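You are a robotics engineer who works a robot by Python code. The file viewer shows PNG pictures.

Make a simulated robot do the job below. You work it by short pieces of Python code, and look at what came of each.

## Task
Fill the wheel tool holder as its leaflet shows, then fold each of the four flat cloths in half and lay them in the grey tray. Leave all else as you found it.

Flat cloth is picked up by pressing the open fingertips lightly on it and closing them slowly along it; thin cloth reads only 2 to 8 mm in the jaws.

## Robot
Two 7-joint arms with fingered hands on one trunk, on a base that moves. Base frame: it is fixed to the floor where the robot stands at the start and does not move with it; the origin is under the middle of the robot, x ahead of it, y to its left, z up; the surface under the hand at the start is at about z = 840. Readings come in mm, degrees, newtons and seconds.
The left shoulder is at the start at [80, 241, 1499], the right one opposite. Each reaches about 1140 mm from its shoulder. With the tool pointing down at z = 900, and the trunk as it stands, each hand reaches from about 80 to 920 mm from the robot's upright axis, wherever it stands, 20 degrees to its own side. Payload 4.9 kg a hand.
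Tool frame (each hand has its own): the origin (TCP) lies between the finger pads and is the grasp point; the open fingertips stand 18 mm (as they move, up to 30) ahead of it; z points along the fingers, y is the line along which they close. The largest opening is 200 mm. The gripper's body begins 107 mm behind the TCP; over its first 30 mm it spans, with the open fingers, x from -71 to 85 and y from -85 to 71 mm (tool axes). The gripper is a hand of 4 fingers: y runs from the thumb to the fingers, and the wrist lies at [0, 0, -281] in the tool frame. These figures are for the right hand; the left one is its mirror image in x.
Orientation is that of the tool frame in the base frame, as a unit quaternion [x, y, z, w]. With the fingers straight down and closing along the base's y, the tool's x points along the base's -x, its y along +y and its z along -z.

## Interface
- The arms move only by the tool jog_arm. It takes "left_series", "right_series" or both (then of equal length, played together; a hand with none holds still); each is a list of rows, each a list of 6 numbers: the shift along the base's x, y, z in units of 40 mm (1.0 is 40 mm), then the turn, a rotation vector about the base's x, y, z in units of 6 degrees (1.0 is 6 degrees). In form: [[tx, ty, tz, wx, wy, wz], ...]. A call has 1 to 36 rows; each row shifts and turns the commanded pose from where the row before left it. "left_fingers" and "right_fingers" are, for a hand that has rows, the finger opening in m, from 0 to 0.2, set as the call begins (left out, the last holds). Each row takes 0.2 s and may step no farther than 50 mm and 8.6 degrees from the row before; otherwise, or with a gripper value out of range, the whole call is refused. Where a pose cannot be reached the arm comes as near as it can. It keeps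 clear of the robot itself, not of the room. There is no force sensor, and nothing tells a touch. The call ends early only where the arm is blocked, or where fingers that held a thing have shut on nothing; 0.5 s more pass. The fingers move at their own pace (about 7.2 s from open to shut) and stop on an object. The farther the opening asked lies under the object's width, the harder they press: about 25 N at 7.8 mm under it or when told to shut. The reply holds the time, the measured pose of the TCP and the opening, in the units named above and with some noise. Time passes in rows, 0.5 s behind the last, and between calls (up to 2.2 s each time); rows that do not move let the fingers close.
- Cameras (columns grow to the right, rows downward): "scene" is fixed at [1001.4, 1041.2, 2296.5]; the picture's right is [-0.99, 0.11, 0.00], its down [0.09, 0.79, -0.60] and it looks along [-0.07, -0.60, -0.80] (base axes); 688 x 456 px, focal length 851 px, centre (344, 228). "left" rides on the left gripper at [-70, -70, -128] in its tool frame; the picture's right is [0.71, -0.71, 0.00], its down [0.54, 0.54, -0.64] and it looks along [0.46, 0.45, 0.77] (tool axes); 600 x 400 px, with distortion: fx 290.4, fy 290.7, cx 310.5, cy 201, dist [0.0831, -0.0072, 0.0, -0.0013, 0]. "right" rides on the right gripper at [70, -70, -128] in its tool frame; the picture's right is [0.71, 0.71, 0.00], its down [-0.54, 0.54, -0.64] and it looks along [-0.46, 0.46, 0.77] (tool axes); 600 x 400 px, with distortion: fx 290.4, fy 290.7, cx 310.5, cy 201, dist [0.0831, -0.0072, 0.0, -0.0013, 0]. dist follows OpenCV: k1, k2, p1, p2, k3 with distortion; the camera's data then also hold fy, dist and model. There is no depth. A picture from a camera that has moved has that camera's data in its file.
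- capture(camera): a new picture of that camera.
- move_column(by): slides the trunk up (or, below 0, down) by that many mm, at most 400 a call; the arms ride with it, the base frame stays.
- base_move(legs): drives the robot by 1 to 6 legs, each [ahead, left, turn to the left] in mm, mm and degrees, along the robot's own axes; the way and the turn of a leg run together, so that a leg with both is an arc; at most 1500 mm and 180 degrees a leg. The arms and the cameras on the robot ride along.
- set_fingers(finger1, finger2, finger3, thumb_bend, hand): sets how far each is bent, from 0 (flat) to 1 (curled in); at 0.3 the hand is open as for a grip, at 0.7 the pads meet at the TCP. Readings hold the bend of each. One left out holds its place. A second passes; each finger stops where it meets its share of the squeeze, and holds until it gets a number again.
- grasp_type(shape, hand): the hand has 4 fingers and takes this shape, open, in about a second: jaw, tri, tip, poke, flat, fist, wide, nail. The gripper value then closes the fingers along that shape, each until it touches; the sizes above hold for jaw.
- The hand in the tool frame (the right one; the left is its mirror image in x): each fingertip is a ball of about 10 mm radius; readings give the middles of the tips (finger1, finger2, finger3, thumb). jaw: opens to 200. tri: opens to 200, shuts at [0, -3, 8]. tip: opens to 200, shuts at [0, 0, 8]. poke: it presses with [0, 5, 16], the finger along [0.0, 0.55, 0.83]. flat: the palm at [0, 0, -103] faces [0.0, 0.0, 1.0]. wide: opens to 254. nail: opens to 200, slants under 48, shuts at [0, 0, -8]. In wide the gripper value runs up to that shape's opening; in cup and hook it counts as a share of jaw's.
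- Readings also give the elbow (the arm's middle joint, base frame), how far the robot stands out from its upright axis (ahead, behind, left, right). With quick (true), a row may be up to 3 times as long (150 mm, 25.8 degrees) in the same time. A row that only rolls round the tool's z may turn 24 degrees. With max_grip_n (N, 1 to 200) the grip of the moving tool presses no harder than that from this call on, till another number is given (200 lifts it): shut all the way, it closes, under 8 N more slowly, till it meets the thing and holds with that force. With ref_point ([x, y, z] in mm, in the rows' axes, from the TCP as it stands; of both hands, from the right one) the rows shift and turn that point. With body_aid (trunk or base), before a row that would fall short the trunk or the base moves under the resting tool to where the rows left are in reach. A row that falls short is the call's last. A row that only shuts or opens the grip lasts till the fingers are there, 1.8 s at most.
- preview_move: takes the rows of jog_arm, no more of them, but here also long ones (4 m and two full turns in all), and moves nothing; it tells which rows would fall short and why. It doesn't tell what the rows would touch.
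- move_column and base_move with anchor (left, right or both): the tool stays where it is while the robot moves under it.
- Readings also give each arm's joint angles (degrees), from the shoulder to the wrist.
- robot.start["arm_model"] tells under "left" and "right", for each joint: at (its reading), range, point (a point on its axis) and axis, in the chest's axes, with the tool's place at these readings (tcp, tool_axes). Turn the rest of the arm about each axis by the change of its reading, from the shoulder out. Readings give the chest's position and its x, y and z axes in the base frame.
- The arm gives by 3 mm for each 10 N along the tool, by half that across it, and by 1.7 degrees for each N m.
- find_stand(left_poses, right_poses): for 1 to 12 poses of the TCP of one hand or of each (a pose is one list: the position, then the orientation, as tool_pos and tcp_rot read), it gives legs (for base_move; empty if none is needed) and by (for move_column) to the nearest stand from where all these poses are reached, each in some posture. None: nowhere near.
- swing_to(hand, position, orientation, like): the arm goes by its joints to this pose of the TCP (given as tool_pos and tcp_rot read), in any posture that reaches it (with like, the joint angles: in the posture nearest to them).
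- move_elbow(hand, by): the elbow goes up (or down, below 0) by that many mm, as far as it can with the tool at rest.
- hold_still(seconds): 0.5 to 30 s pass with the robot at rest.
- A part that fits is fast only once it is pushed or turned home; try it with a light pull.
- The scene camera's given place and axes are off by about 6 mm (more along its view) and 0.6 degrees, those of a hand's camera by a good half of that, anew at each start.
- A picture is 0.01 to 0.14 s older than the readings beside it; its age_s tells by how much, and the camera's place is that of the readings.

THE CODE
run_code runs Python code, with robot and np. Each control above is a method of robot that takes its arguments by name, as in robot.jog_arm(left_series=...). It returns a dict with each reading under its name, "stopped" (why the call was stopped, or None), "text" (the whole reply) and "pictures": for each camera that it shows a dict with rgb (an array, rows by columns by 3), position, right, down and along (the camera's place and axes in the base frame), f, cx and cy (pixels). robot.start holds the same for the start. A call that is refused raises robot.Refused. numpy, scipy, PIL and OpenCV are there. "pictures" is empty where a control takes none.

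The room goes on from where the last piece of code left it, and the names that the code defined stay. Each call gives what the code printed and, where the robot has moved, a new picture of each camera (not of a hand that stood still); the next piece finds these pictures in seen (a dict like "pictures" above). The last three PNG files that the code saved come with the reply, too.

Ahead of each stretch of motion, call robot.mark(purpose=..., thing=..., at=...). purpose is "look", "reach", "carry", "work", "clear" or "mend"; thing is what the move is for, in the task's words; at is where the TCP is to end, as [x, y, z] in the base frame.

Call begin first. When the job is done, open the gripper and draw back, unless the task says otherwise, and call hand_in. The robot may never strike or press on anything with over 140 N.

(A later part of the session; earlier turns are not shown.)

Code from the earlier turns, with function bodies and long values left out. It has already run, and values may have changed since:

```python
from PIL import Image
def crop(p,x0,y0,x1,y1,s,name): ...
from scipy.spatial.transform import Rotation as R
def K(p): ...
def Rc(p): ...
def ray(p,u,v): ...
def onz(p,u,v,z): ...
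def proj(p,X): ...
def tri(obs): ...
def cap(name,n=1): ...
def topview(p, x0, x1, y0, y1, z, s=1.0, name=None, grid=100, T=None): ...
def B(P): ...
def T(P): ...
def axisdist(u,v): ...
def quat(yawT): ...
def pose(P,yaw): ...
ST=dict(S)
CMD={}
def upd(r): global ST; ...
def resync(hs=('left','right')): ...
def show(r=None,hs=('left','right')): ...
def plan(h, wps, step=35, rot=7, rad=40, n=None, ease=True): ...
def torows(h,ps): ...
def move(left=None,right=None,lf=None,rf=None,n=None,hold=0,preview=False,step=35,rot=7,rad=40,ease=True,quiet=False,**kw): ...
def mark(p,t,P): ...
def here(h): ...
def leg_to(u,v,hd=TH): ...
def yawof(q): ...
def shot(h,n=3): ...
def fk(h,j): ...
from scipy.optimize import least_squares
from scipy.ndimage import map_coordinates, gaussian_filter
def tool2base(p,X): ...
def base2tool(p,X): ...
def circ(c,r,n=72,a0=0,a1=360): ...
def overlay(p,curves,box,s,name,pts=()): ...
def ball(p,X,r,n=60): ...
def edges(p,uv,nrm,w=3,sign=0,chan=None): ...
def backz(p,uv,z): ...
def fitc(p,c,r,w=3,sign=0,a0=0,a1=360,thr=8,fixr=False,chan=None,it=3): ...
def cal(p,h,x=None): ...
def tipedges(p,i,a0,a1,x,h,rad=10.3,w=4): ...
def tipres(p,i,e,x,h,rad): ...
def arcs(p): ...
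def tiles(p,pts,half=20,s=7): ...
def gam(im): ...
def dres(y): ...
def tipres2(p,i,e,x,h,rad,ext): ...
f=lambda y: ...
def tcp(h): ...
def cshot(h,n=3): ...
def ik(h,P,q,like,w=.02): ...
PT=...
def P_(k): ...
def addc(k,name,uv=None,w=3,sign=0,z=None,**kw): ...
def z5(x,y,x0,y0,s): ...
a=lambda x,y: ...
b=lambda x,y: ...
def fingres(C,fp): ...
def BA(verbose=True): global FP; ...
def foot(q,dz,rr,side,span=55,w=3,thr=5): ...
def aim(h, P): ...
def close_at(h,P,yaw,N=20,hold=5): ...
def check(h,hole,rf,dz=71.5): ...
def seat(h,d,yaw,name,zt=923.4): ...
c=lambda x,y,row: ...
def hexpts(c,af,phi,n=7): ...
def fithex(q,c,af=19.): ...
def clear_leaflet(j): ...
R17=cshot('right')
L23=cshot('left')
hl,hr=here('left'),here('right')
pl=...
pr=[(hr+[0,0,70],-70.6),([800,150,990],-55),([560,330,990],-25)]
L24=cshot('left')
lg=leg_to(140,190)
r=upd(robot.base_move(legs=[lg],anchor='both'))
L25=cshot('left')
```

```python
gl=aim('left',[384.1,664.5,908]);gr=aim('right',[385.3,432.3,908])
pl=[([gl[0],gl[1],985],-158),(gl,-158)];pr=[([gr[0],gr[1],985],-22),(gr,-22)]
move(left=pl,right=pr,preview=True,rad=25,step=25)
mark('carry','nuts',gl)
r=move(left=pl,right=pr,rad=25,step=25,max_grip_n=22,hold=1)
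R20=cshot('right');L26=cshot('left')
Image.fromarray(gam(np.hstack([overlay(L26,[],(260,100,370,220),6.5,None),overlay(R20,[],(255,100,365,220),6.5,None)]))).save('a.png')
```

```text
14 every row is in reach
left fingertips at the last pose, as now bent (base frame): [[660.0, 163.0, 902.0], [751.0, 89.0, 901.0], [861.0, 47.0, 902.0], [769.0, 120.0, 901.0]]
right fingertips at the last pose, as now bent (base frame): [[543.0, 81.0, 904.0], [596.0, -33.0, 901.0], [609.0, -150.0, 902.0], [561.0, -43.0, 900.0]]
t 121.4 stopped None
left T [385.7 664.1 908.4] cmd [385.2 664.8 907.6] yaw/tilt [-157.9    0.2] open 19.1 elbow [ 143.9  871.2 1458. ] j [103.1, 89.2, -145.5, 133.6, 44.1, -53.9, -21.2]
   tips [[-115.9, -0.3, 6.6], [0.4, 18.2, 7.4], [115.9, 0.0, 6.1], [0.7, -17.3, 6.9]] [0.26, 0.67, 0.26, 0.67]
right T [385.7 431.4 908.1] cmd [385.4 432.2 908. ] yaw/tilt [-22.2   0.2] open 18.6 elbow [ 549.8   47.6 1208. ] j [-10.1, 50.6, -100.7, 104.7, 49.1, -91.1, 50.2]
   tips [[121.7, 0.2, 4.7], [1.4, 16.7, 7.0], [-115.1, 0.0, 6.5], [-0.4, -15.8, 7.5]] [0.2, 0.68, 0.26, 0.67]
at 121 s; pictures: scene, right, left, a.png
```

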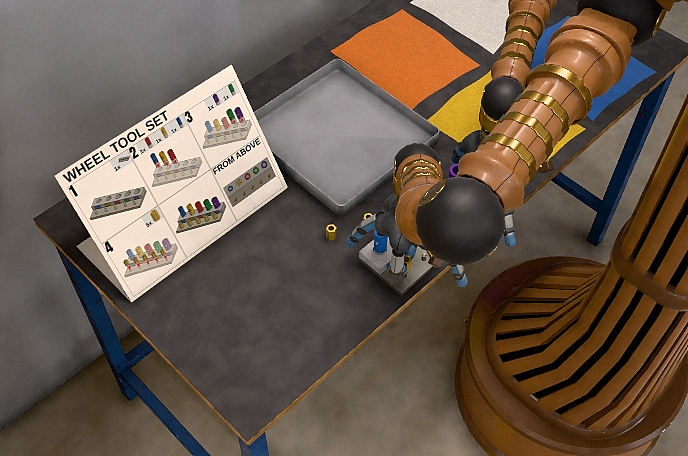

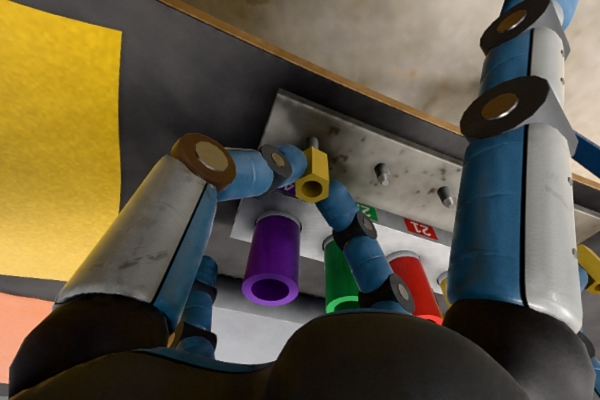

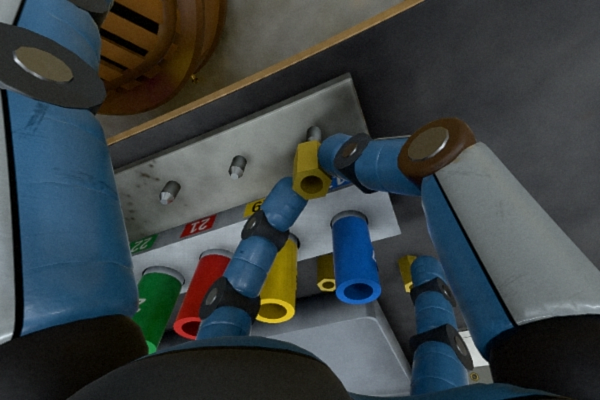

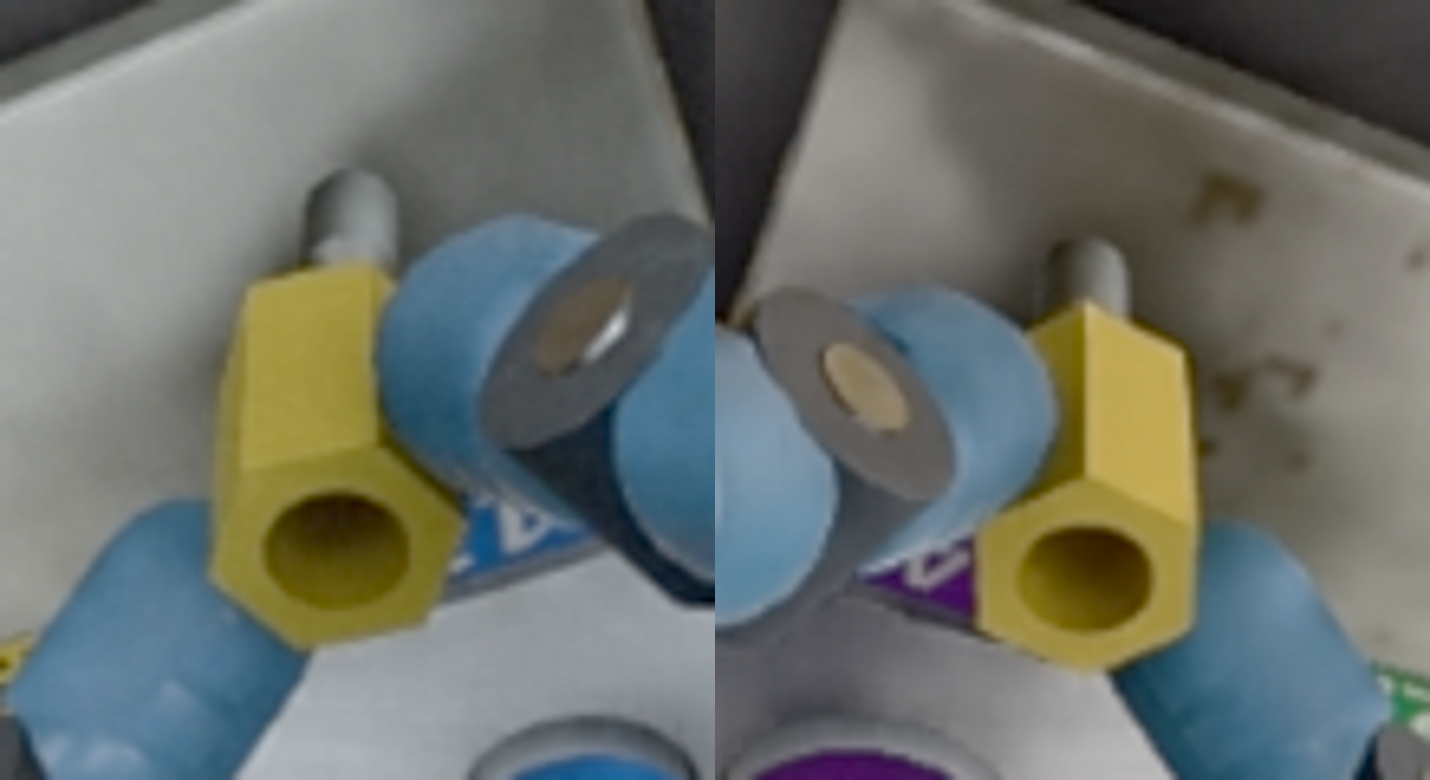

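```python
def nutfit(q,dz=0.,af=19.25,H=30.):
    tp=T(q['tp']);c,_,phi,_,_=fithex(q,tp+[0,0,dz]);c,_,phi,_,_=fithex(q,c)
    x=np.r_[c,0,0,phi];rc_=af/np.sqrt(3);cam=T(q['position'])
    tips=T(tool2base(q,np.array(q['tips'])));mid=(tips[1]+tips[3])/2;ax=(tips[1]-tips[3])/np.linalg.norm(tips[1]-tips[3])
    def X(x,P): return R.from_rotvec(np.radians([x[3],x[4],0])).apply(R.from_euler('z',x[5],degrees=True).apply(P))+x[:3]
    V=np.array([[rc_*np.cos(np.radians(60*k-30)),rc_*np.sin(np.radians(60*k-30)),0] for k in range(7)]);D=np.array([0,0,-H])
    yel=gaussian_filter(q['rgb'].astype(float)@[1,0,-1],.7)
    for it in range(5):
        vis=[(X(x,(V[k]+V[k+1])/2)-x[:3])@(cam-X(x,(V[k]+V[k+1])/2+D/2))>0 for k in range(6)]
        segs=[(V[k],V[k+1]) for k in range(6)]+[(V[k]+D,V[k+1]+D) for k in range(6) if vis[k]]+[(V[k],V[k]+D) for k in range(6) if vis[k] or vis[k-1]]
        P=[];Tg=[]
        for a_,b_ in segs:
            for t in np.linspace(.15,.85,8): P.append(a_+(b_-a_)*t);Tg.append((b_-a_)*.01)
        for a_ in np.radians(np.arange(0,360,15)): P.append([6*np.cos(a_),6*np.sin(a_),0]);Tg.append([-.1*np.sin(a_),.1*np.cos(a_),0])
        P=np.array(P);Tg=np.array(Tg);uv=proj(q,B(X(x,P)));tg=proj(q,B(X(x,P+Tg)))-uv;n=np.c_[tg[:,1],-tg[:,0]];n/=np.linalg.norm(n,axis=1)[:,None]
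        e,g=edges(q,uv,n,3.5 if it<2 else 1.75)
        ok=g>4
        for i in (3,):
            tb=tool2base(q,q['tips'][i]);cc=proj(q,tb)[0];rr=11.8*290/np.linalg.norm(tb-q['position'])
            ok&=(np.linalg.norm(uv-cc,axis=1)>rr)|(P[:,2]==0)&(np.linalg.norm(uv-cc,axis=1)>rr-2)
        def f(y):
            A=X(y,np.array([[0,0,0],[0,0,-8.]]))
            return np.r_[((proj(q,B(X(y,P[ok])))-e[ok])*n[ok]).sum(1)/.5,(y[2]-tp[2]-dz)/.4,(A[1]-mid)@ax/.3]
        s=least_squares(f,x,loss='cauchy');x=s.x
    bot=X(x,D[None])[0]
    print('top',x[:3],'tilt',x[3:5],'phi',round(x[5]%60),'bottom',bot,'tp',tp,'n',ok.sum(),round(float(np.median(np.abs(s.fun))*.5),2))
    return x,bot,B(X(x,P[ok]))
def pegcheck(q,names):
    out=[]
    for n_ in names:
        try:
            c,r_,e,m=fitc(q,[*PT[n_][:2],852.3],5.,w=1.75,fixr=True,a0=pa(q,n_)-75,a1=pa(q,n_)+75,thr=5);print('  base',n_,c[:2]-PT[n_][:2],len(e),round(m,2));out.append(e)
        except Exception as ex: print(n_,'x')
    return out
def pa(q,n_):
    d=T(q['position'])-PT[n_];return np.degrees(np.arctan2(d[1],d[0]))
xl_,bl,cl=nutfit(L26);el=pegcheck(L26,['p1','p2','p3']);print(PT['p1'])
xr_,br,cr=nutfit(R20,.5);er=pegcheck(R20,['p5','p4','p3']);print(PT['p5'])
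Image.fromarray(gam(np.hstack([overlay(L26,[cl,circ([*PT['p1'][:2],852.3],5,24)],(260,100,370,220),6.5,None),overlay(R20,[cr,circ([*PT['p5'][:2],852.3],5,24)],(255,100,365,220),6.5,None)]))).save('a.png')
```

```text
top [384.9 662.4 909.3] tilt [-0.7 -0.1] phi 51 bottom [384.9 662.1 879.3] tp [384.6 663.9 908.8] n 106 0.11
  base p1 [ 0.5 -0.5] 87 0.07
  base p2 [ 0.4 -0.9] 90 0.09
  base p3 [ 0.4 -1.4] 90 0.05
[384.1 664.5 872.4]
top [384.1 432.6 910.5] tilt [ 0.5 -0.7] phi 53 bottom [384.5 432.9 880.5] tp [385.7 431.6 908. ] n 97 0.08
  base p5 [0.8 0.9] 82 0.09
  base p4 [0.8 1.3] 90 0.08
  base p3 [0.8 1.9] 90 0.05
[385.3 432.3 872.4]
at 121 s; pictures: a.png
```

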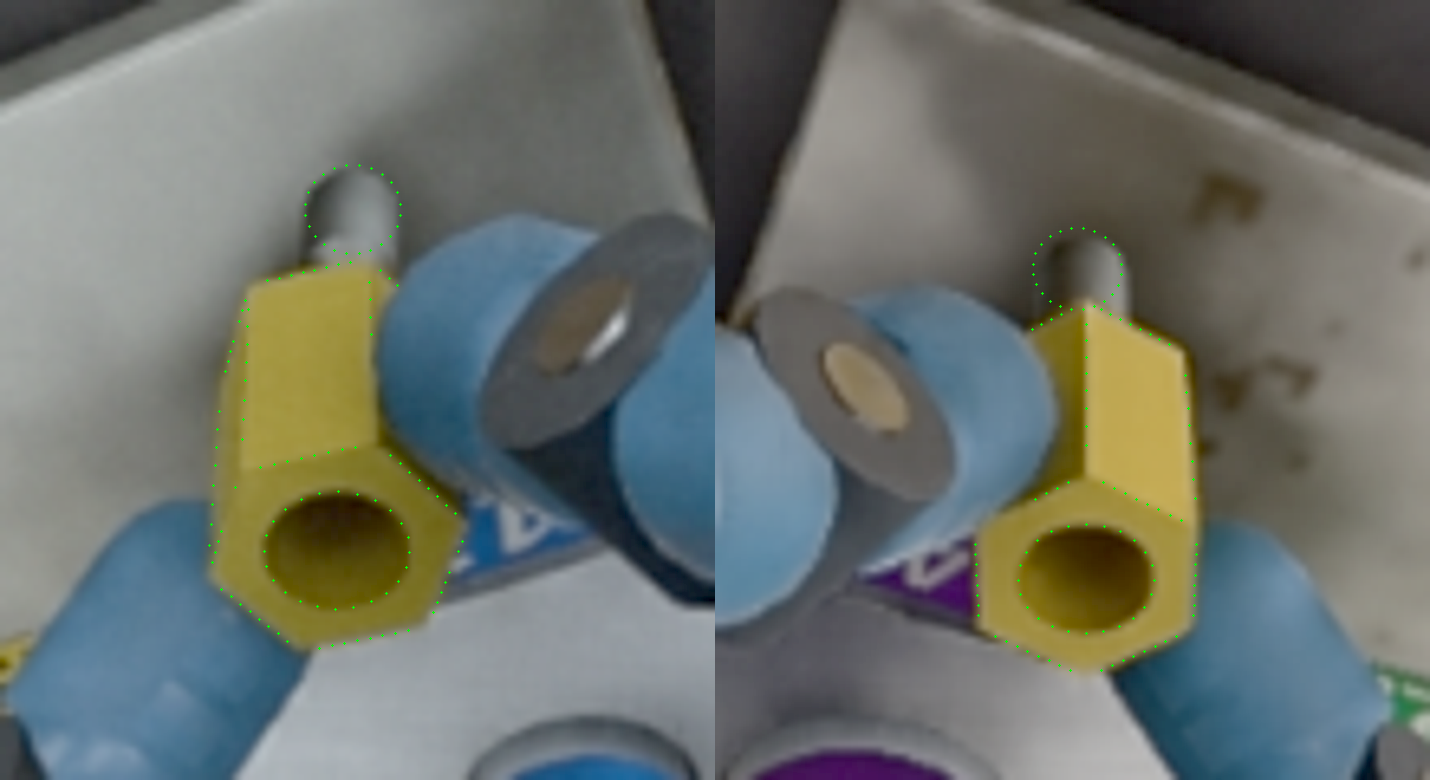

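```python
gl=here('left')+[-.5,2.2,0];gr=here('right')+[1.,-.2,0]
mark('carry','nuts',gl+[0,0,-25.5])
r=move(left=[(gl+[0,0,-3],-158),(gl+[0,0,-25.8],-158)],right=[(gr+[0,0,-3],-22),(gr+[0,0,-26.8],-22)],rad=1,step=4.5,rot=2)
R21=cshot('right');L27=cshot('left')
xl_,bl,cl=nutfit(L27,.5);xr_,br,cr=nutfit(R21,2.4)
Image.fromarray(gam(np.hstack([overlay(L27,[cl],(260,100,370,220),6.5,None),overlay(R21,[cr],(255,100,365,220),6.5,None)]))).save('a.png')
```

```text
t 123.5 stopped None
left T [384.6 666.6 882.4] cmd [384.7 667.  881.8] yaw/tilt [-157.9    0.2] open 19.1 elbow [ 140.7  867.2 1435. ] j [103.5, 86.1, -146.8, 130.3, 42.5, -53.6, -22.4]
   tips [[-115.9, -0.3, 6.6], [0.4, 18.2, 7.4], [116.4, 0.7, 6.7], [0.4, -15.9, 6.6]] [0.26, 0.68, 0.26, 0.67]
right T [386.8 430.9 881.6] cmd [386.4 432.  881.2] yaw/tilt [-22.2   0.2] open 18.6 elbow [ 541.6   45.1 1200. ] j [-9.9, 49.1, -102.1, 101.9, 47.4, -88.7, 48.8]
   tips [[121.7, 0.2, 4.7], [1.4, 16.7, 7.0], [-115.1, 0.0, 6.5], [-0.4, -15.8, 7.5]] [0.2, 0.68, 0.26, 0.67]
top [382.6 663.8 883.4] tilt [-0.8 -0.5] phi 38 bottom [382.9 663.3 853.4] tp [383.5 666.2 882.8] n 101 0.12
top [385.  432.  884.2] tilt [ 0.7 -0.7] phi 53 bottom [385.4 432.4 854.2] tp [386.7 431.1 881.6] n 97 0.07
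at 123 s; pictures: scene, right, left, a.png
```

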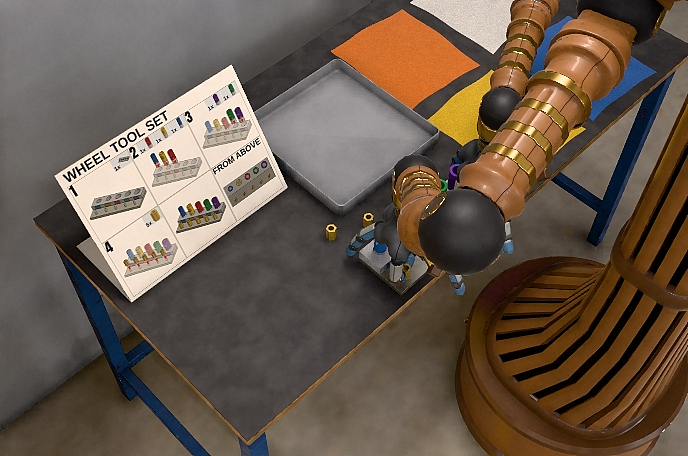

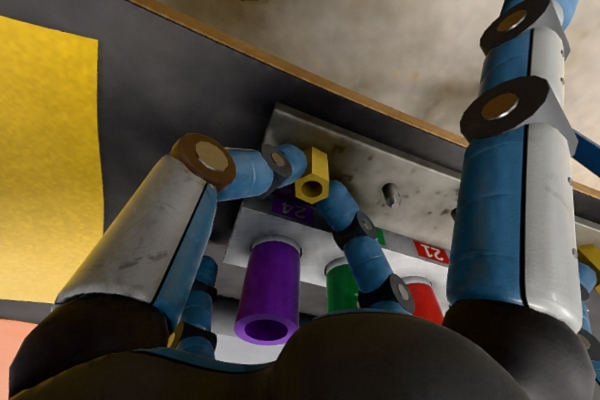

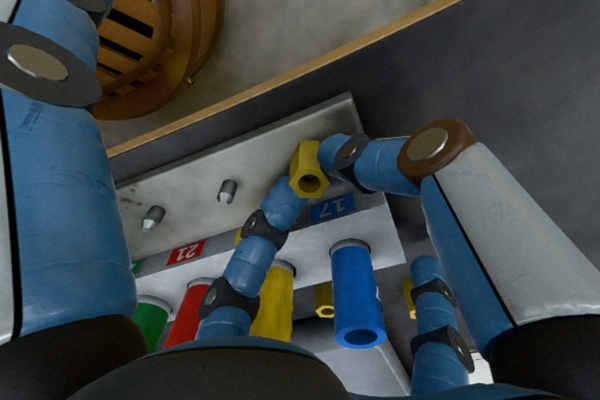

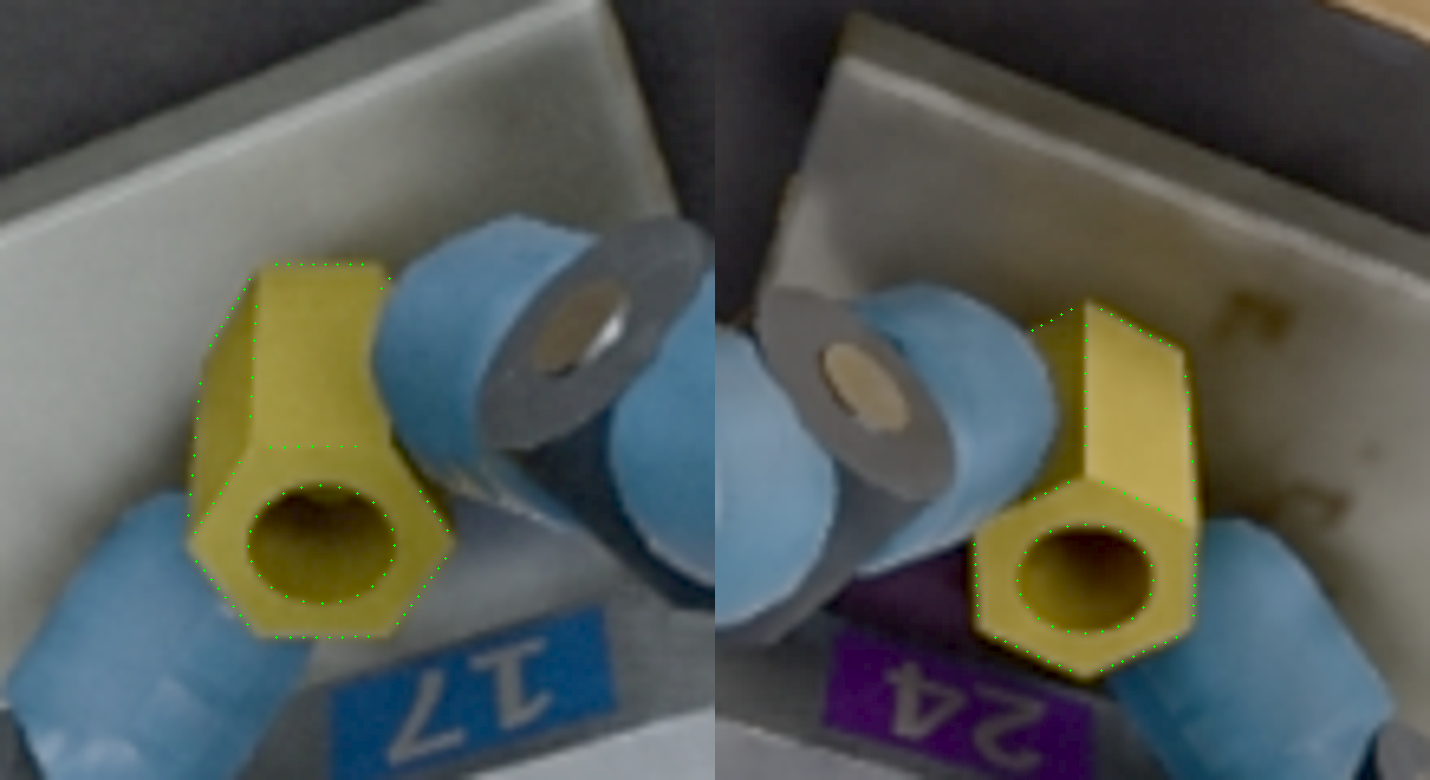

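```python
mark('clear','nuts',here('left')+[0,0,100])
r=move(left=[(here('left'),-158)],right=[(here('right'),-22)],lf=30,rf=30,hold=2,max_grip_n=12)
R22=cshot('right');L28=cshot('left')
print(fithex(L28,[*PT['p1'][:2],882.5]),fithex(R22,[*PT['p5'][:2],882.5]))
hl,hr=here('left'),here('right')
gr=aim('right',[524.3,539.6,925])
pl=[([hl[0],hl[1],975],-158),([590,780,985],-80)];pr=[([hr[0],hr[1],975],-22),([gr[0],gr[1],970],11),(gr,11)]
move(left=pl,right=pr,preview=True,rad=20,step=25)
mark('reach','nut',gr)
r=move(left=pl,right=pr,rad=20,step=25,rot=8,lf=33,rf=33)
R23=cshot('right');print(fithex(R23,PT['n1']),T(R23['tp']))
```

```text
t 125.4 stopped None
left T [384.8 666.8 881.7] cmd [384.7 667.  881.8] yaw/tilt [-157.9    0.2] open 28.8 elbow [ 140.7  867.2 1434. ] j [103.5, 86.1, -146.8, 130.2, 42.5, -53.5, -22.4]
   tips [[-145.9, -0.2, -13.0], [-0.3, 25.5, 7.4], [145.4, -0.4, -13.0], [-0.1, -23.2, 9.1]] [0.0, 0.64, 0.0, 0.64]
right T [386.6 431.  881.8] cmd [386.4 432.  881.2] yaw/tilt [-22.2   0.2] open 29.7 elbow [ 541.6   45.1 1200. ] j [-9.9, 49.1, -102.1, 101.9, 47.4, -88.7, 48.9]
   tips [[141.2, 0.5, -8.7], [-0.2, 23.6, 8.3], [-141.3, -0.6, -9.8], [-0.8, -23.8, 8.1]] [0.0, 0.64, 0.0, 0.64]
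(array([383.6, 664.2, 882.5]), np.float64(20.05), np.float64(12.9), 20, 0.16) (array([385.8, 432.4, 882.5]), np.float64(19.55), np.float64(52.7), 35, 0.04)
17 every row is in reach
left fingertips at the last pose, as now bent (base frame): [[880.0, -94.0, 998.0], [996.0, -2.0, 978.0], [1075.0, 123.0, 999.0], [960.0, 31.0, 977.0]]
right fingertips at the last pose, as now bent (base frame): [[642.0, 11.0, 934.0], [764.0, -63.0, 917.0], [855.0, -174.0, 935.0], [732.0, -99.0, 917.0]]
t 129.1 stopped None
left T [590.3 780.1 985.1] cmd [590. 780. 985.] yaw/tilt [-80.1   0.3] open 32.4 elbow [ 235.6  878.1 1463. ] j [92.9, 88.0, -119.7, 111.5, 76.0, -63.6, 32.4]
   tips [[-145.9, -0.2, -13.0], [0.5, 26.3, 8.3], [145.4, -0.4, -13.0], [-0.3, -25.9, 8.8]] [0.0, 0.63, 0.0, 0.64]
right T [524.1 539.  924.4] cmd [524.2 540.5 924.4] yaw/tilt [11.1  0.2] open 32.2 elbow [ 571.7  130.8 1286. ] j [-21.6, 61.8, -93.1, 78.2, 62.5, -81.6, 1.3]
   tips [[143.2, 0.3, -10.2], [0.7, 25.9, 8.0], [-145.8, -0.4, -13.2], [-0.1, -25.8, 7.9]] [0.0, 0.63, 0.0, 0.63]
(array([524.6, 539.9, 869.7]), np.float64(19.38), np.float64(29.0), 42, 0.05) [524.2 539.  924.3]
at 129 s; pictures: scene, right, left
```

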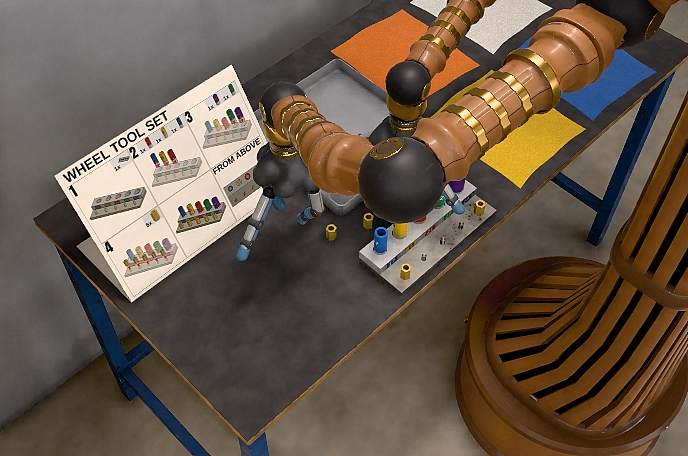

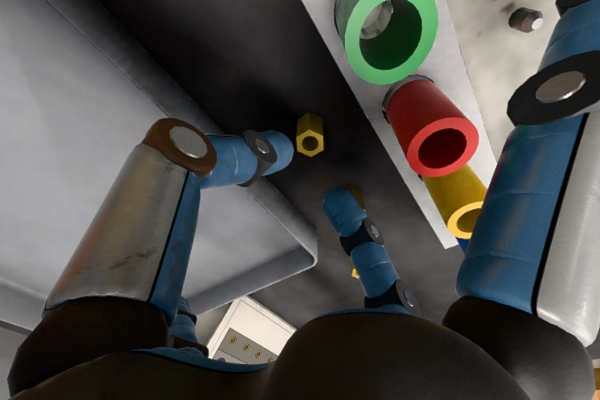

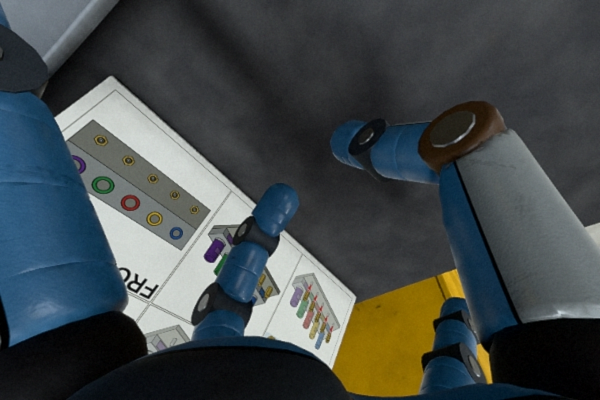

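```python
g=aim('right',[524.6,539.9,872]);mark('reach','nut',g)
r=move(right=[(g+[0,0,25],11),(g,11)],step=12,rad=5)
R24=cshot('right');print(fithex(R24,PT['n1']),T(R24['tp']))
sc3=cshot('scene',2);crop(sc3,340,130,510,300,6,'a.png')
```

```text
t 130.9 stopped None
right T [525.1 540.1 872.5] cmd [524.6 541.4 872. ] yaw/tilt [11.1  0.1] open 32.2 elbow [ 553.2  136.3 1263. ] j [-23.4, 58.5, -93.6, 72.2, 60.2, -77.7, -1.3]
   tips [[143.2, 0.3, -10.2], [0.7, 25.9, 8.0], [-145.8, -0.4, -13.2], [-0.1, -25.8, 7.9]] [0.0, 0.63, 0.0, 0.63]
(array([524.6, 539.9, 869.7]), np.float64(19.38), np.float64(28.9), 42, 0.04) [525.  540.2 872.4]
at 131 s; pictures: scene, right, a.png
```

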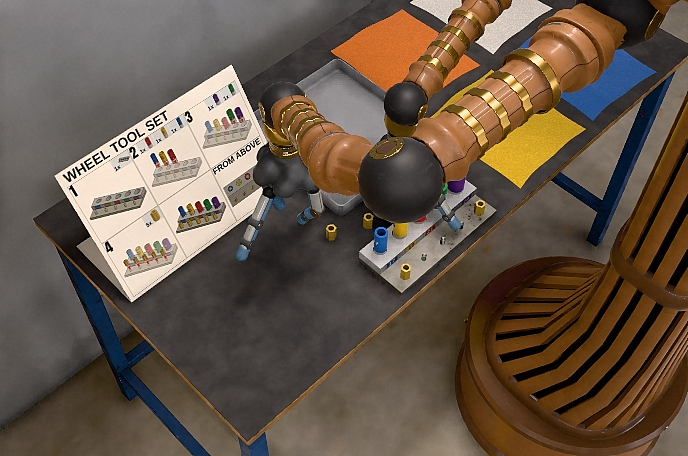

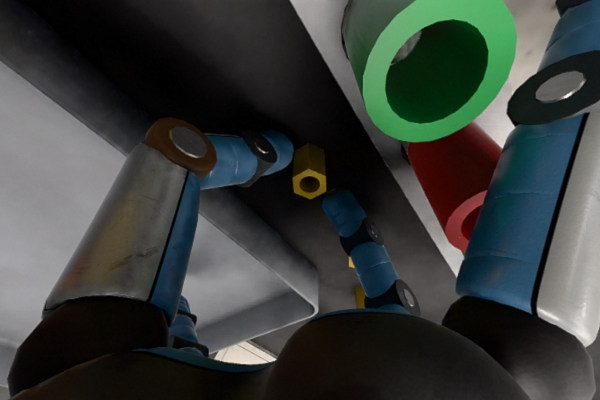

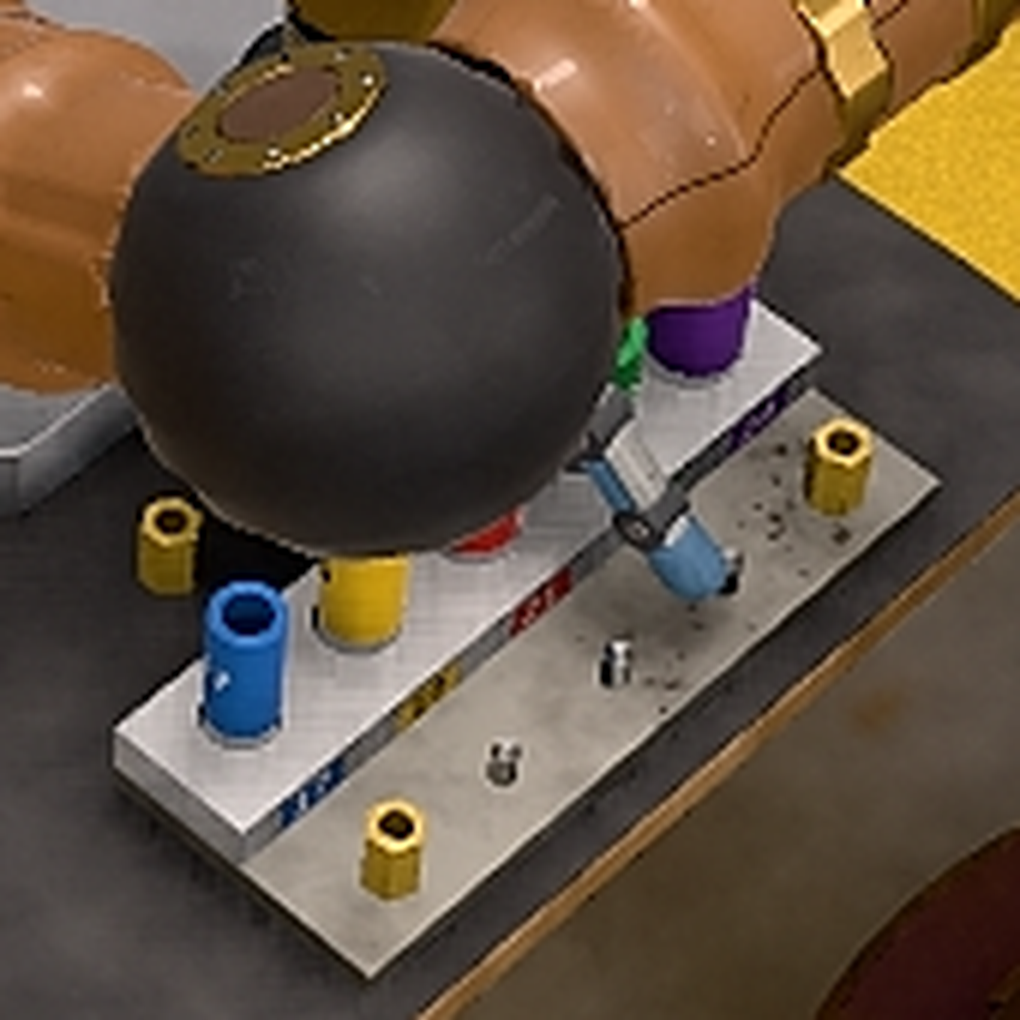

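```python
r=upd(robot.set_fingers(finger2=.72,thumb_bend=.72,hand='right'));show(r,['right']);print(r['text'][-400:])
R25=cshot('right');x_,b_,c_=nutfit(R25,-2.7)
Image.fromarray(gam(overlay(R25,[c_],(255,100,365,220),6.5,None))).save('a.png')
```

```text
t 132.2 stopped None
right T [524.7 539.3 873.4] cmd [524.6 541.4 872. ] yaw/tilt [11.1  0.2] open 128.8 elbow [ 554.   135.7 1263. ] j [-23.3, 58.5, -93.7, 72.4, 60.2, -77.8, -1.2]
   tips [[141.9, 0.6, -9.9], [0.1, 23.1, 11.3], [-145.8, -0.4, -13.2], [-0.2, -12.6, 8.6]] [0.0, 0.64, 0.0, 0.7]
145.8, -0.4, -13.2], [-0.2, -12.6, 8.6]]
right_joint angles: [-23.3, 58.5, -93.7, 72.4, 60.2, -77.8, -1.2]
right_elbow: [448.0, -353.0, 1263.0]
trunk travel left (down, up): [-516.0, 324.0]
robot x, y, heading: [238.5, 8.8, -52.0]
stands out: [540.0, 300.0, 770.0, 340.0]
chest position: [243.1, 5.0, 1499.0]
chest axes: [[0.6141, -0.7892, -0.0029], [0.7892, 0.6141, -0.0036], [0.0046, -0.0001, 1.0]]
top [525.2 540.9 870.8] tilt [-1.9 -0. ] phi 30 bottom [525.3 540.  840.8] tp [524.7 539.3 873.4] n 41 0.2
at 132 s; pictures: scene, right, a.png
```

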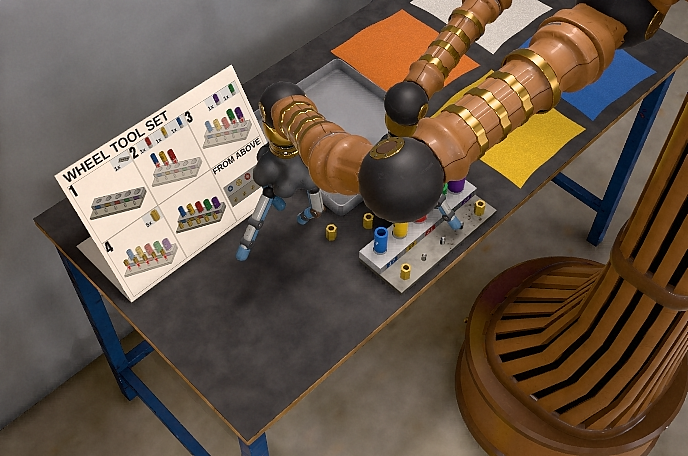

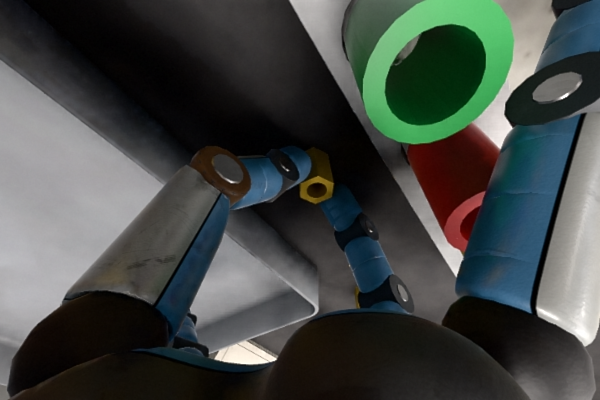

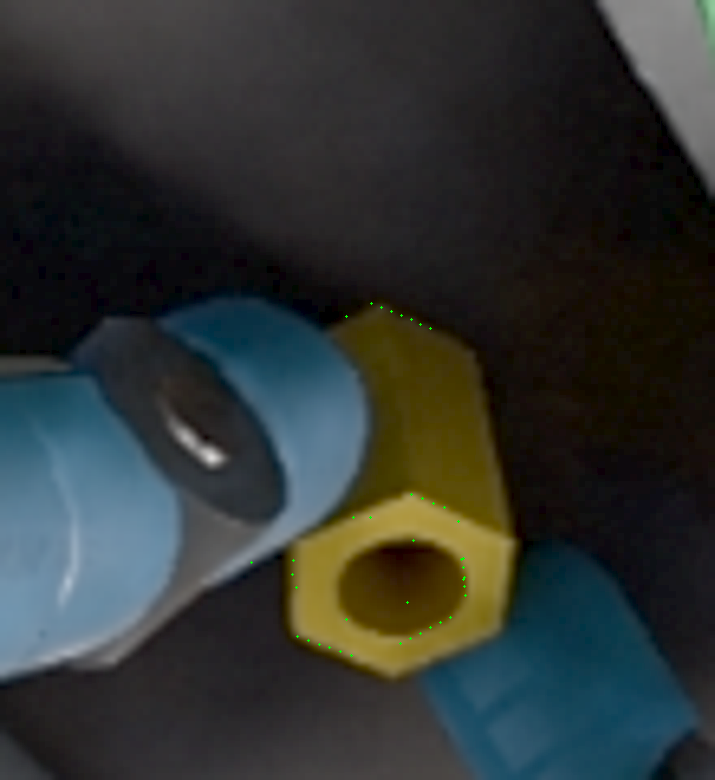

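```python
def nutfit(q,dz=0.,af=19.25,H=30.,sz=.6,uv0=None,tilt0=(0,0)):
    tp=T(q['tp']);tips=T(tool2base(q,np.array(q['tips'])));mid=(tips[1]+tips[3])/2;ax=(tips[1]-tips[3])/np.linalg.norm(tips[1]-tips[3])
    c0=np.r_[mid[:2],tp[2]+dz] if uv0 is None else T(onz(q,*uv0,tp[2]+dz))
    c,_,_,_=fitc(q,c0,6,w=4,sign=1,fixr=True,thr=4);c,_,phi,_,_=fithex(q,c)
    x=np.r_[c,tilt0,phi];rc_=af/np.sqrt(3);cam=T(q['position'])
    def X(x,P): return R.from_rotvec(np.radians([x[3],x[4],0])).apply(R.from_euler('z',x[5],degrees=True).apply(P))+x[:3]
    V=np.array([[rc_*np.cos(np.radians(60*k-30)),rc_*np.sin(np.radians(60*k-30)),0] for k in range(7)]);D=np.array([0,0,-H])
    for it in range(7):
        vis=[(X(x,(V[k]+V[k+1])/2)-x[:3])@(cam-X(x,(V[k]+V[k+1])/2+D/2))>0 for k in range(6)]
        segs=[(V[k],V[k+1]) for k in range(6)]+[(V[k]+D,V[k+1]+D) for k in range(6) if vis[k]]+[(V[k],V[k]+D) for k in range(6) if vis[k] or vis[k-1]]
        P=[];Tg=[]
        for a_,b_ in segs:
            for t in np.linspace(.15,.85,8): P.append(a_+(b_-a_)*t);Tg.append((b_-a_)*.01)
        for a_ in np.radians(np.arange(0,360,15)): P.append([6*np.cos(a_),6*np.sin(a_),0]);Tg.append([-.1*np.sin(a_),.1*np.cos(a_),0])
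        P=np.array(P);Tg=np.array(Tg);uv=proj(q,B(X(x,P)));tg=proj(q,B(X(x,P+Tg)))-uv;n=np.c_[tg[:,1],-tg[:,0]];n/=np.linalg.norm(n,axis=1)[:,None]
        e,g=edges(q,uv,n,4.5 if it<3 else 1.75);ok=g>3
        tb=tool2base(q,q['tips'][3]);cc=proj(q,tb)[0];rr=11.8*290/np.linalg.norm(tb-q['position'])
        ok&=(np.linalg.norm(uv-cc,axis=1)>rr)|(P[:,2]==0)&(np.linalg.norm(uv-cc,axis=1)>rr-2)
        def f(y):
            A=X(y,np.array([[0,0,mid[2]-y[2]]]))
            return np.r_[((proj(q,B(X(y,P[ok])))-e[ok])*n[ok]).sum(1)/.5,(y[2]-tp[2]-dz)/sz,(A[0]-mid)@ax/.3]
        s=least_squares(f,x,loss='cauchy');x=s.x
    bot=X(x,D[None])[0]
    print('top',x[:3],'tilt',x[3:5],'phi',round(x[5]%60),'bottom',bot,'tp',tp,'n',ok.sum(),round(float(np.median(np.abs(s.fun))*.5),2))
    return x,bot,B(X(x,P[ok]))
x_,b_,c_=nutfit(R25,-3,uv0=(316.3,190),tilt0=(-6,0))
Image.fromarray(gam(overlay(R25,[c_],(255,100,365,220),6.5,None))).save('a.png')
```

```text
top [523.1 544.8 870.9] tilt [-5.2 -1.4] phi 23 bottom [523.8 542.1 841.1] tp [524.7 539.3 873.4] n 98 0.07
at 132 s; pictures: a.png
```

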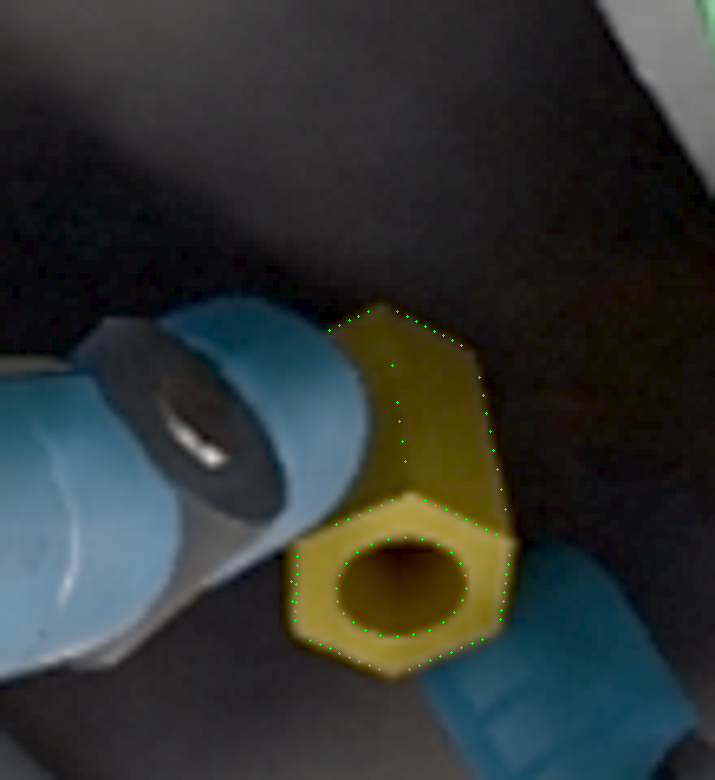

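```python
def inhand(q,x,bot):
    Rt=R.from_quat(q['tq']);a=B(R.from_rotvec(np.radians([x[3],x[4],0])).apply([0,0,1]))
    return Rt.inv().apply(B(bot)-q['tp']),Rt.inv().apply(a)
def nutgoal(h,bt,at,P,yaw):
    Q=quat(yaw) if not isinstance(yaw,R) else yaw
    a=Q.apply(at);rv=np.cross(a,[0,0,1]);Q=R.from_rotvec(rv/np.linalg.norm(rv)*np.arcsin(np.linalg.norm(rv)))*Q
    return aim(h,np.array(P)-T(Q.apply(bt))),Q
bt,at=inhand(R25,x_,b_);print(bt,at.round(3).tolist())
gr,Qr=nutgoal('right',bt,at,[385.3,490.8,878.5],-20);hr=here('right')
gl=aim('left',[564.3,696.1,915])
mark('carry','nut',gr)
r=move(right=[([hr[0],hr[1],985],11),([gr[0],gr[1],985],Qr),(gr,Qr)],left=[(gl+[10,30,55],-66),(gl,-66)],rad=22,step=22)
R26=cshot('right');L29=cshot('left')
x_,b_,c_=nutfit(R26,-2.5);pegcheck(R26,['p4','p3']);print(PT['p4'])
print(fithex(L29,PT['n3']),T(L29['tp']))
Image.fromarray(gam(overlay(R26,[c_,circ([*PT['p4'][:2],853.5],5,24)],(255,100,365,220),6.5,None))).save('a.png')
```

```text
[ 0.4  2.9 32.3] [0.005, 0.092, -0.996]
t 136.2 stopped None
left T [565.3 696.1 914.6] cmd [565.2 696.5 914.4] yaw/tilt [-66.    0.4] open 32.4 elbow [ 239.9  865.8 1391. ] j [92.2, 79.1, -125.2, 116.2, 62.4, -65.2, 57.9]
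   tips [[-145.9, -0.2, -13.0], [0.5, 26.3, 8.3], [145.4, -0.4, -13.0], [-0.3, -25.9, 8.8]] [0.0, 0.63, 0.0, 0.64]
right T [383.8 486.  909.5] cmd [383.7 487.1 909. ] yaw/tilt [-19.9   5.1] open 128.6 elbow [ 542.5   78.7 1214. ] j [-15.4, 51.1, -97.9, 100.4, 46.8, -86.5, 48.2]
   tips [[141.9, 0.6, -9.9], [-0.8, 26.2, 13.1], [-145.8, -0.4, -13.2], [0.9, -9.6, 9.0]] [0.0, 0.62, 0.0, 0.7]
top [386.8 495.7 906.7] tilt [-6.2  1.5] phi 49 bottom [386.  492.5 876.9] tp [383.8 486.2 909.5] n 99 0.08
  base p4 [1.  1.1] 81 0.06
  base p3 [1.1 1.6] 90 0.07
[385.  490.4 872.4]
(array([564. , 696.9, 869.7]), np.float64(19.32), np.float64(23.7), 41, 0.05) [564.2 695.6 914.8]
at 136 s; pictures: scene, right, left, a.png
```

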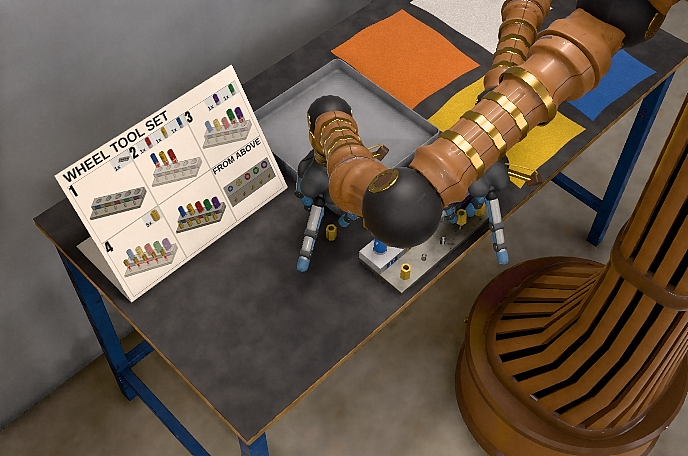

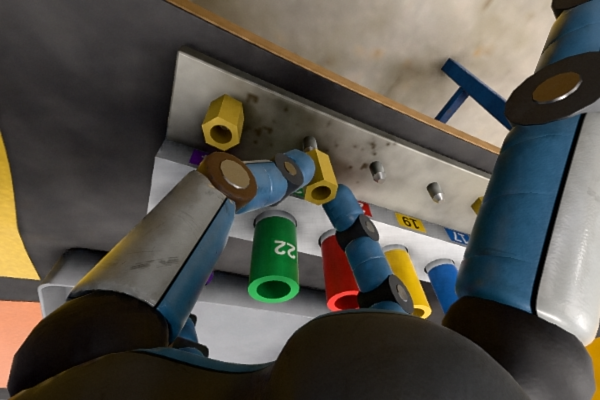

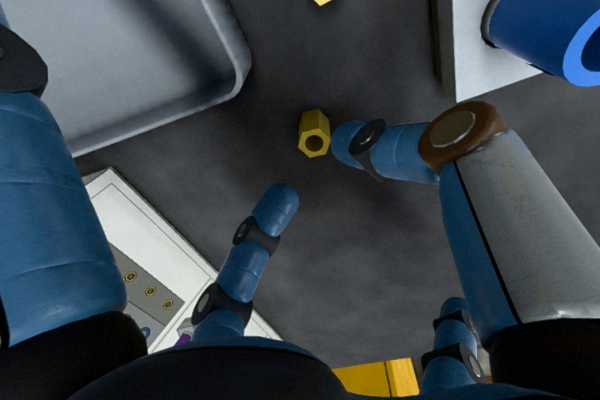

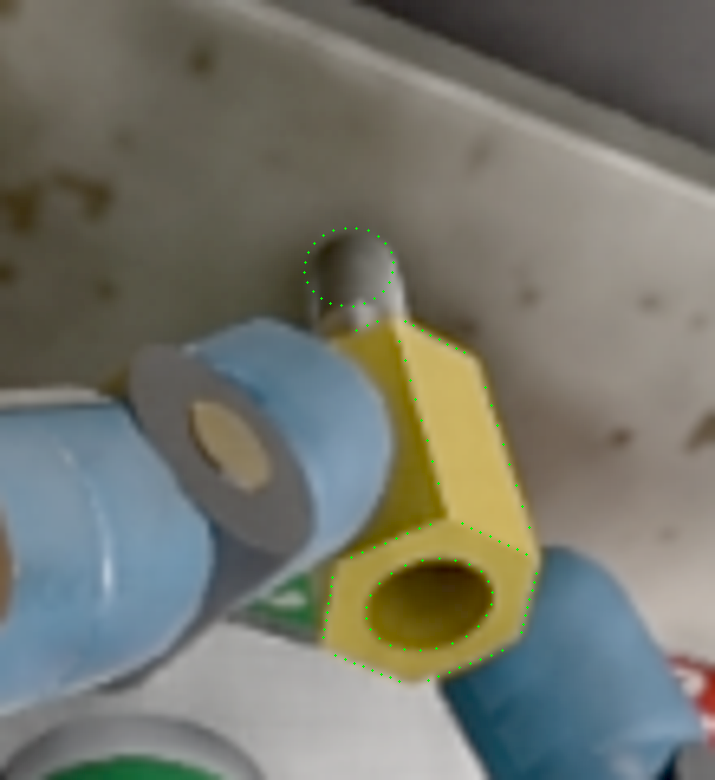

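```python
xx=x_.copy();xx[3:5]*=.75
bt,at=inhand(R26,xx,b_)
g1,Qr=nutgoal('right',bt,at,[385.4,490.7,875.5],CMD['right'][1])
gl=aim('left',[564.1,696.7,869.5])
mark('carry','nut',g1+[0,0,-20])
r=move(right=[(g1,Qr),(g1+[0,0,-20],Qr)],left=[(gl+[0,0,22],-66),(gl,-66)],rad=1,step=6,rot=2)
R27=cshot('right');L30=cshot('left')
x_,b_,c_=nutfit(R27,-4.5,sz=2)
print(fithex(L30,PT['n3']),T(L30['tp']))
Image.fromarray(gam(overlay(R27,[c_],(225,100,375,220),6.5,None))).save('a.png')
```

```text
t 138.7 stopped None
left T [565.  696.8 868.8] cmd [565.2 697.6 869.1] yaw/tilt [-66.    0.4] open 32.4 elbow [ 246.   857.3 1363. ] j [91.2, 75.6, -128.0, 111.5, 59.4, -62.6, 57.1]
   tips [[-145.9, -0.2, -13.0], [0.5, 26.3, 8.3], [145.4, -0.4, -13.0], [-0.3, -25.9, 8.8]] [0.0, 0.63, 0.0, 0.64]
right T [382.4 481.  887.5] cmd [382.4 482.8 887. ] yaw/tilt [-20.    9.6] open 128.6 elbow [ 539.6   55.6 1201. ] j [-11.8, 49.4, -102.0, 102.2, 41.2, -81.8, 49.1]
   tips [[141.9, 0.6, -9.9], [-0.8, 26.2, 13.1], [-145.8, -0.4, -13.2], [0.9, -9.6, 9.0]] [0.0, 0.62, 0.0, 0.7]
top [385.4 490.8 885.3] tilt [-1.9  0.3] phi 49 bottom [385.3 489.8 855.3] tp [382.3 481.1 887.4] n 99 0.08
(array([563.9, 696.8, 869.7]), np.float64(19.3), np.float64(23.5), 42, 0.04) [563.7 696.2 869. ]
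at 139 s; pictures: scene, right, left, a.png
```

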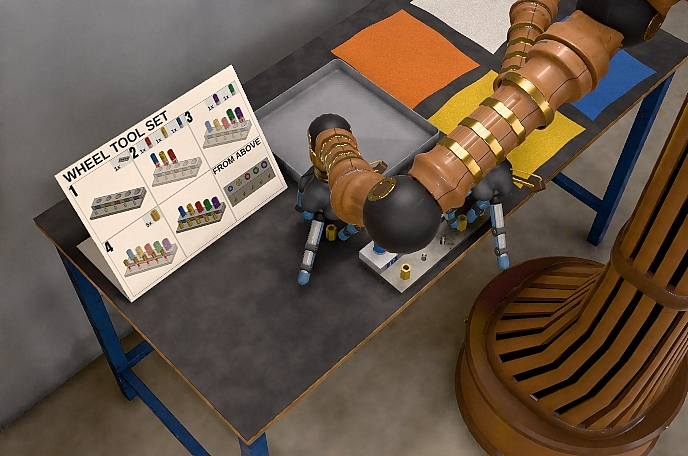

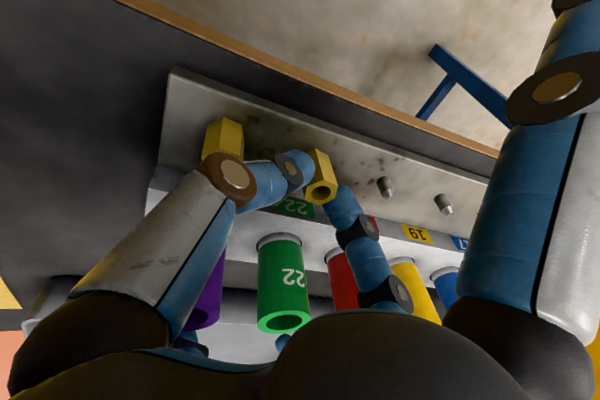

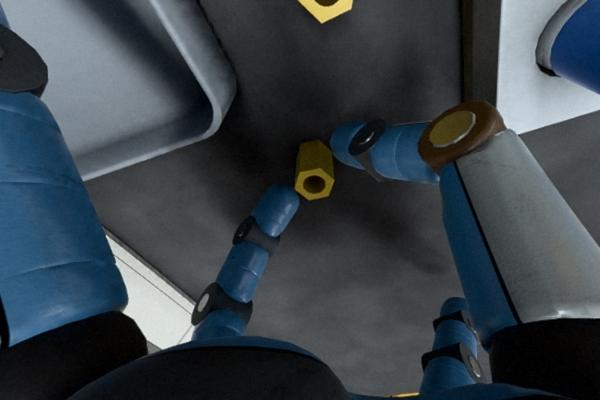

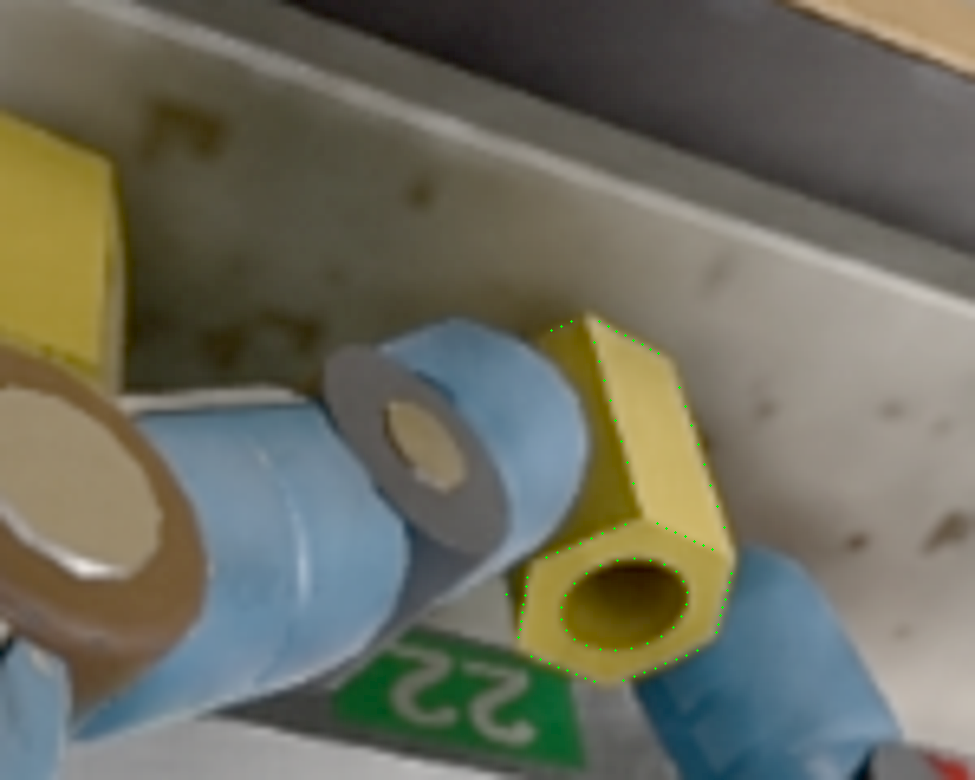

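```python
mark('clear','nut',here('right')+[0,0,90])
r=upd(robot.set_fingers(finger2=.605,thumb_bend=.68,hand='right'));show(r,['right'])
R28=cshot('right');print(fithex(R28,[*PT['p4'][:2],882.5]),fithex(R28,[*PT['p5'][:2],882.5]))
mark('reach','nut',here('left'))
r=move(left=[(here('left')+[.2,.6,.4],-66)],lf=13,hold=4,max_grip_n=12)
L31=cshot('left');x_,b_,c_=nutfit(L31,.5)
```

```text
t 140.0 stopped None
right T [382.5 481.1 887.7] cmd [382.4 482.8 887. ] yaw/tilt [-20.    9.6] open 127.0 elbow [ 539.6   55.6 1201. ] j [-11.8, 49.4, -102.0, 102.2, 41.3, -81.9, 49.1]
   tips [[139.4, -0.1, -7.6], [-0.1, 34.5, 11.6], [-145.8, -0.4, -13.2], [0.2, -14.7, 8.8]] [0.0, 0.59, 0.0, 0.68]
(array([386.5, 491. , 882.5]), np.float64(19.46), np.float64(44.5), 31, 0.06) (array([385.3, 432.1, 882.5]), np.float64(17.31), np.float64(4.0), 11, 0.14)
t 142.1 stopped None
left T [565.7 697.5 868.9] cmd [565.4 698.2 869.5] yaw/tilt [-66.    0.4] open 20.2 elbow [ 246.   857.3 1363. ] j [91.2, 75.6, -128.0, 111.4, 59.5, -62.6, 57.0]
   tips [[-117.9, 0.2, 4.4], [-0.3, 18.4, 7.1], [116.6, 0.4, 5.6], [0.0, -18.3, 6.7]] [0.24, 0.67, 0.25, 0.66]
top [564.8 697.  871.3] tilt [-0.1 -0. ] phi 24 bottom [564.8 697.  841.3] tp [564.6 696.9 869.2] n 101 0.08
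at 142 s; pictures: scene, left
```

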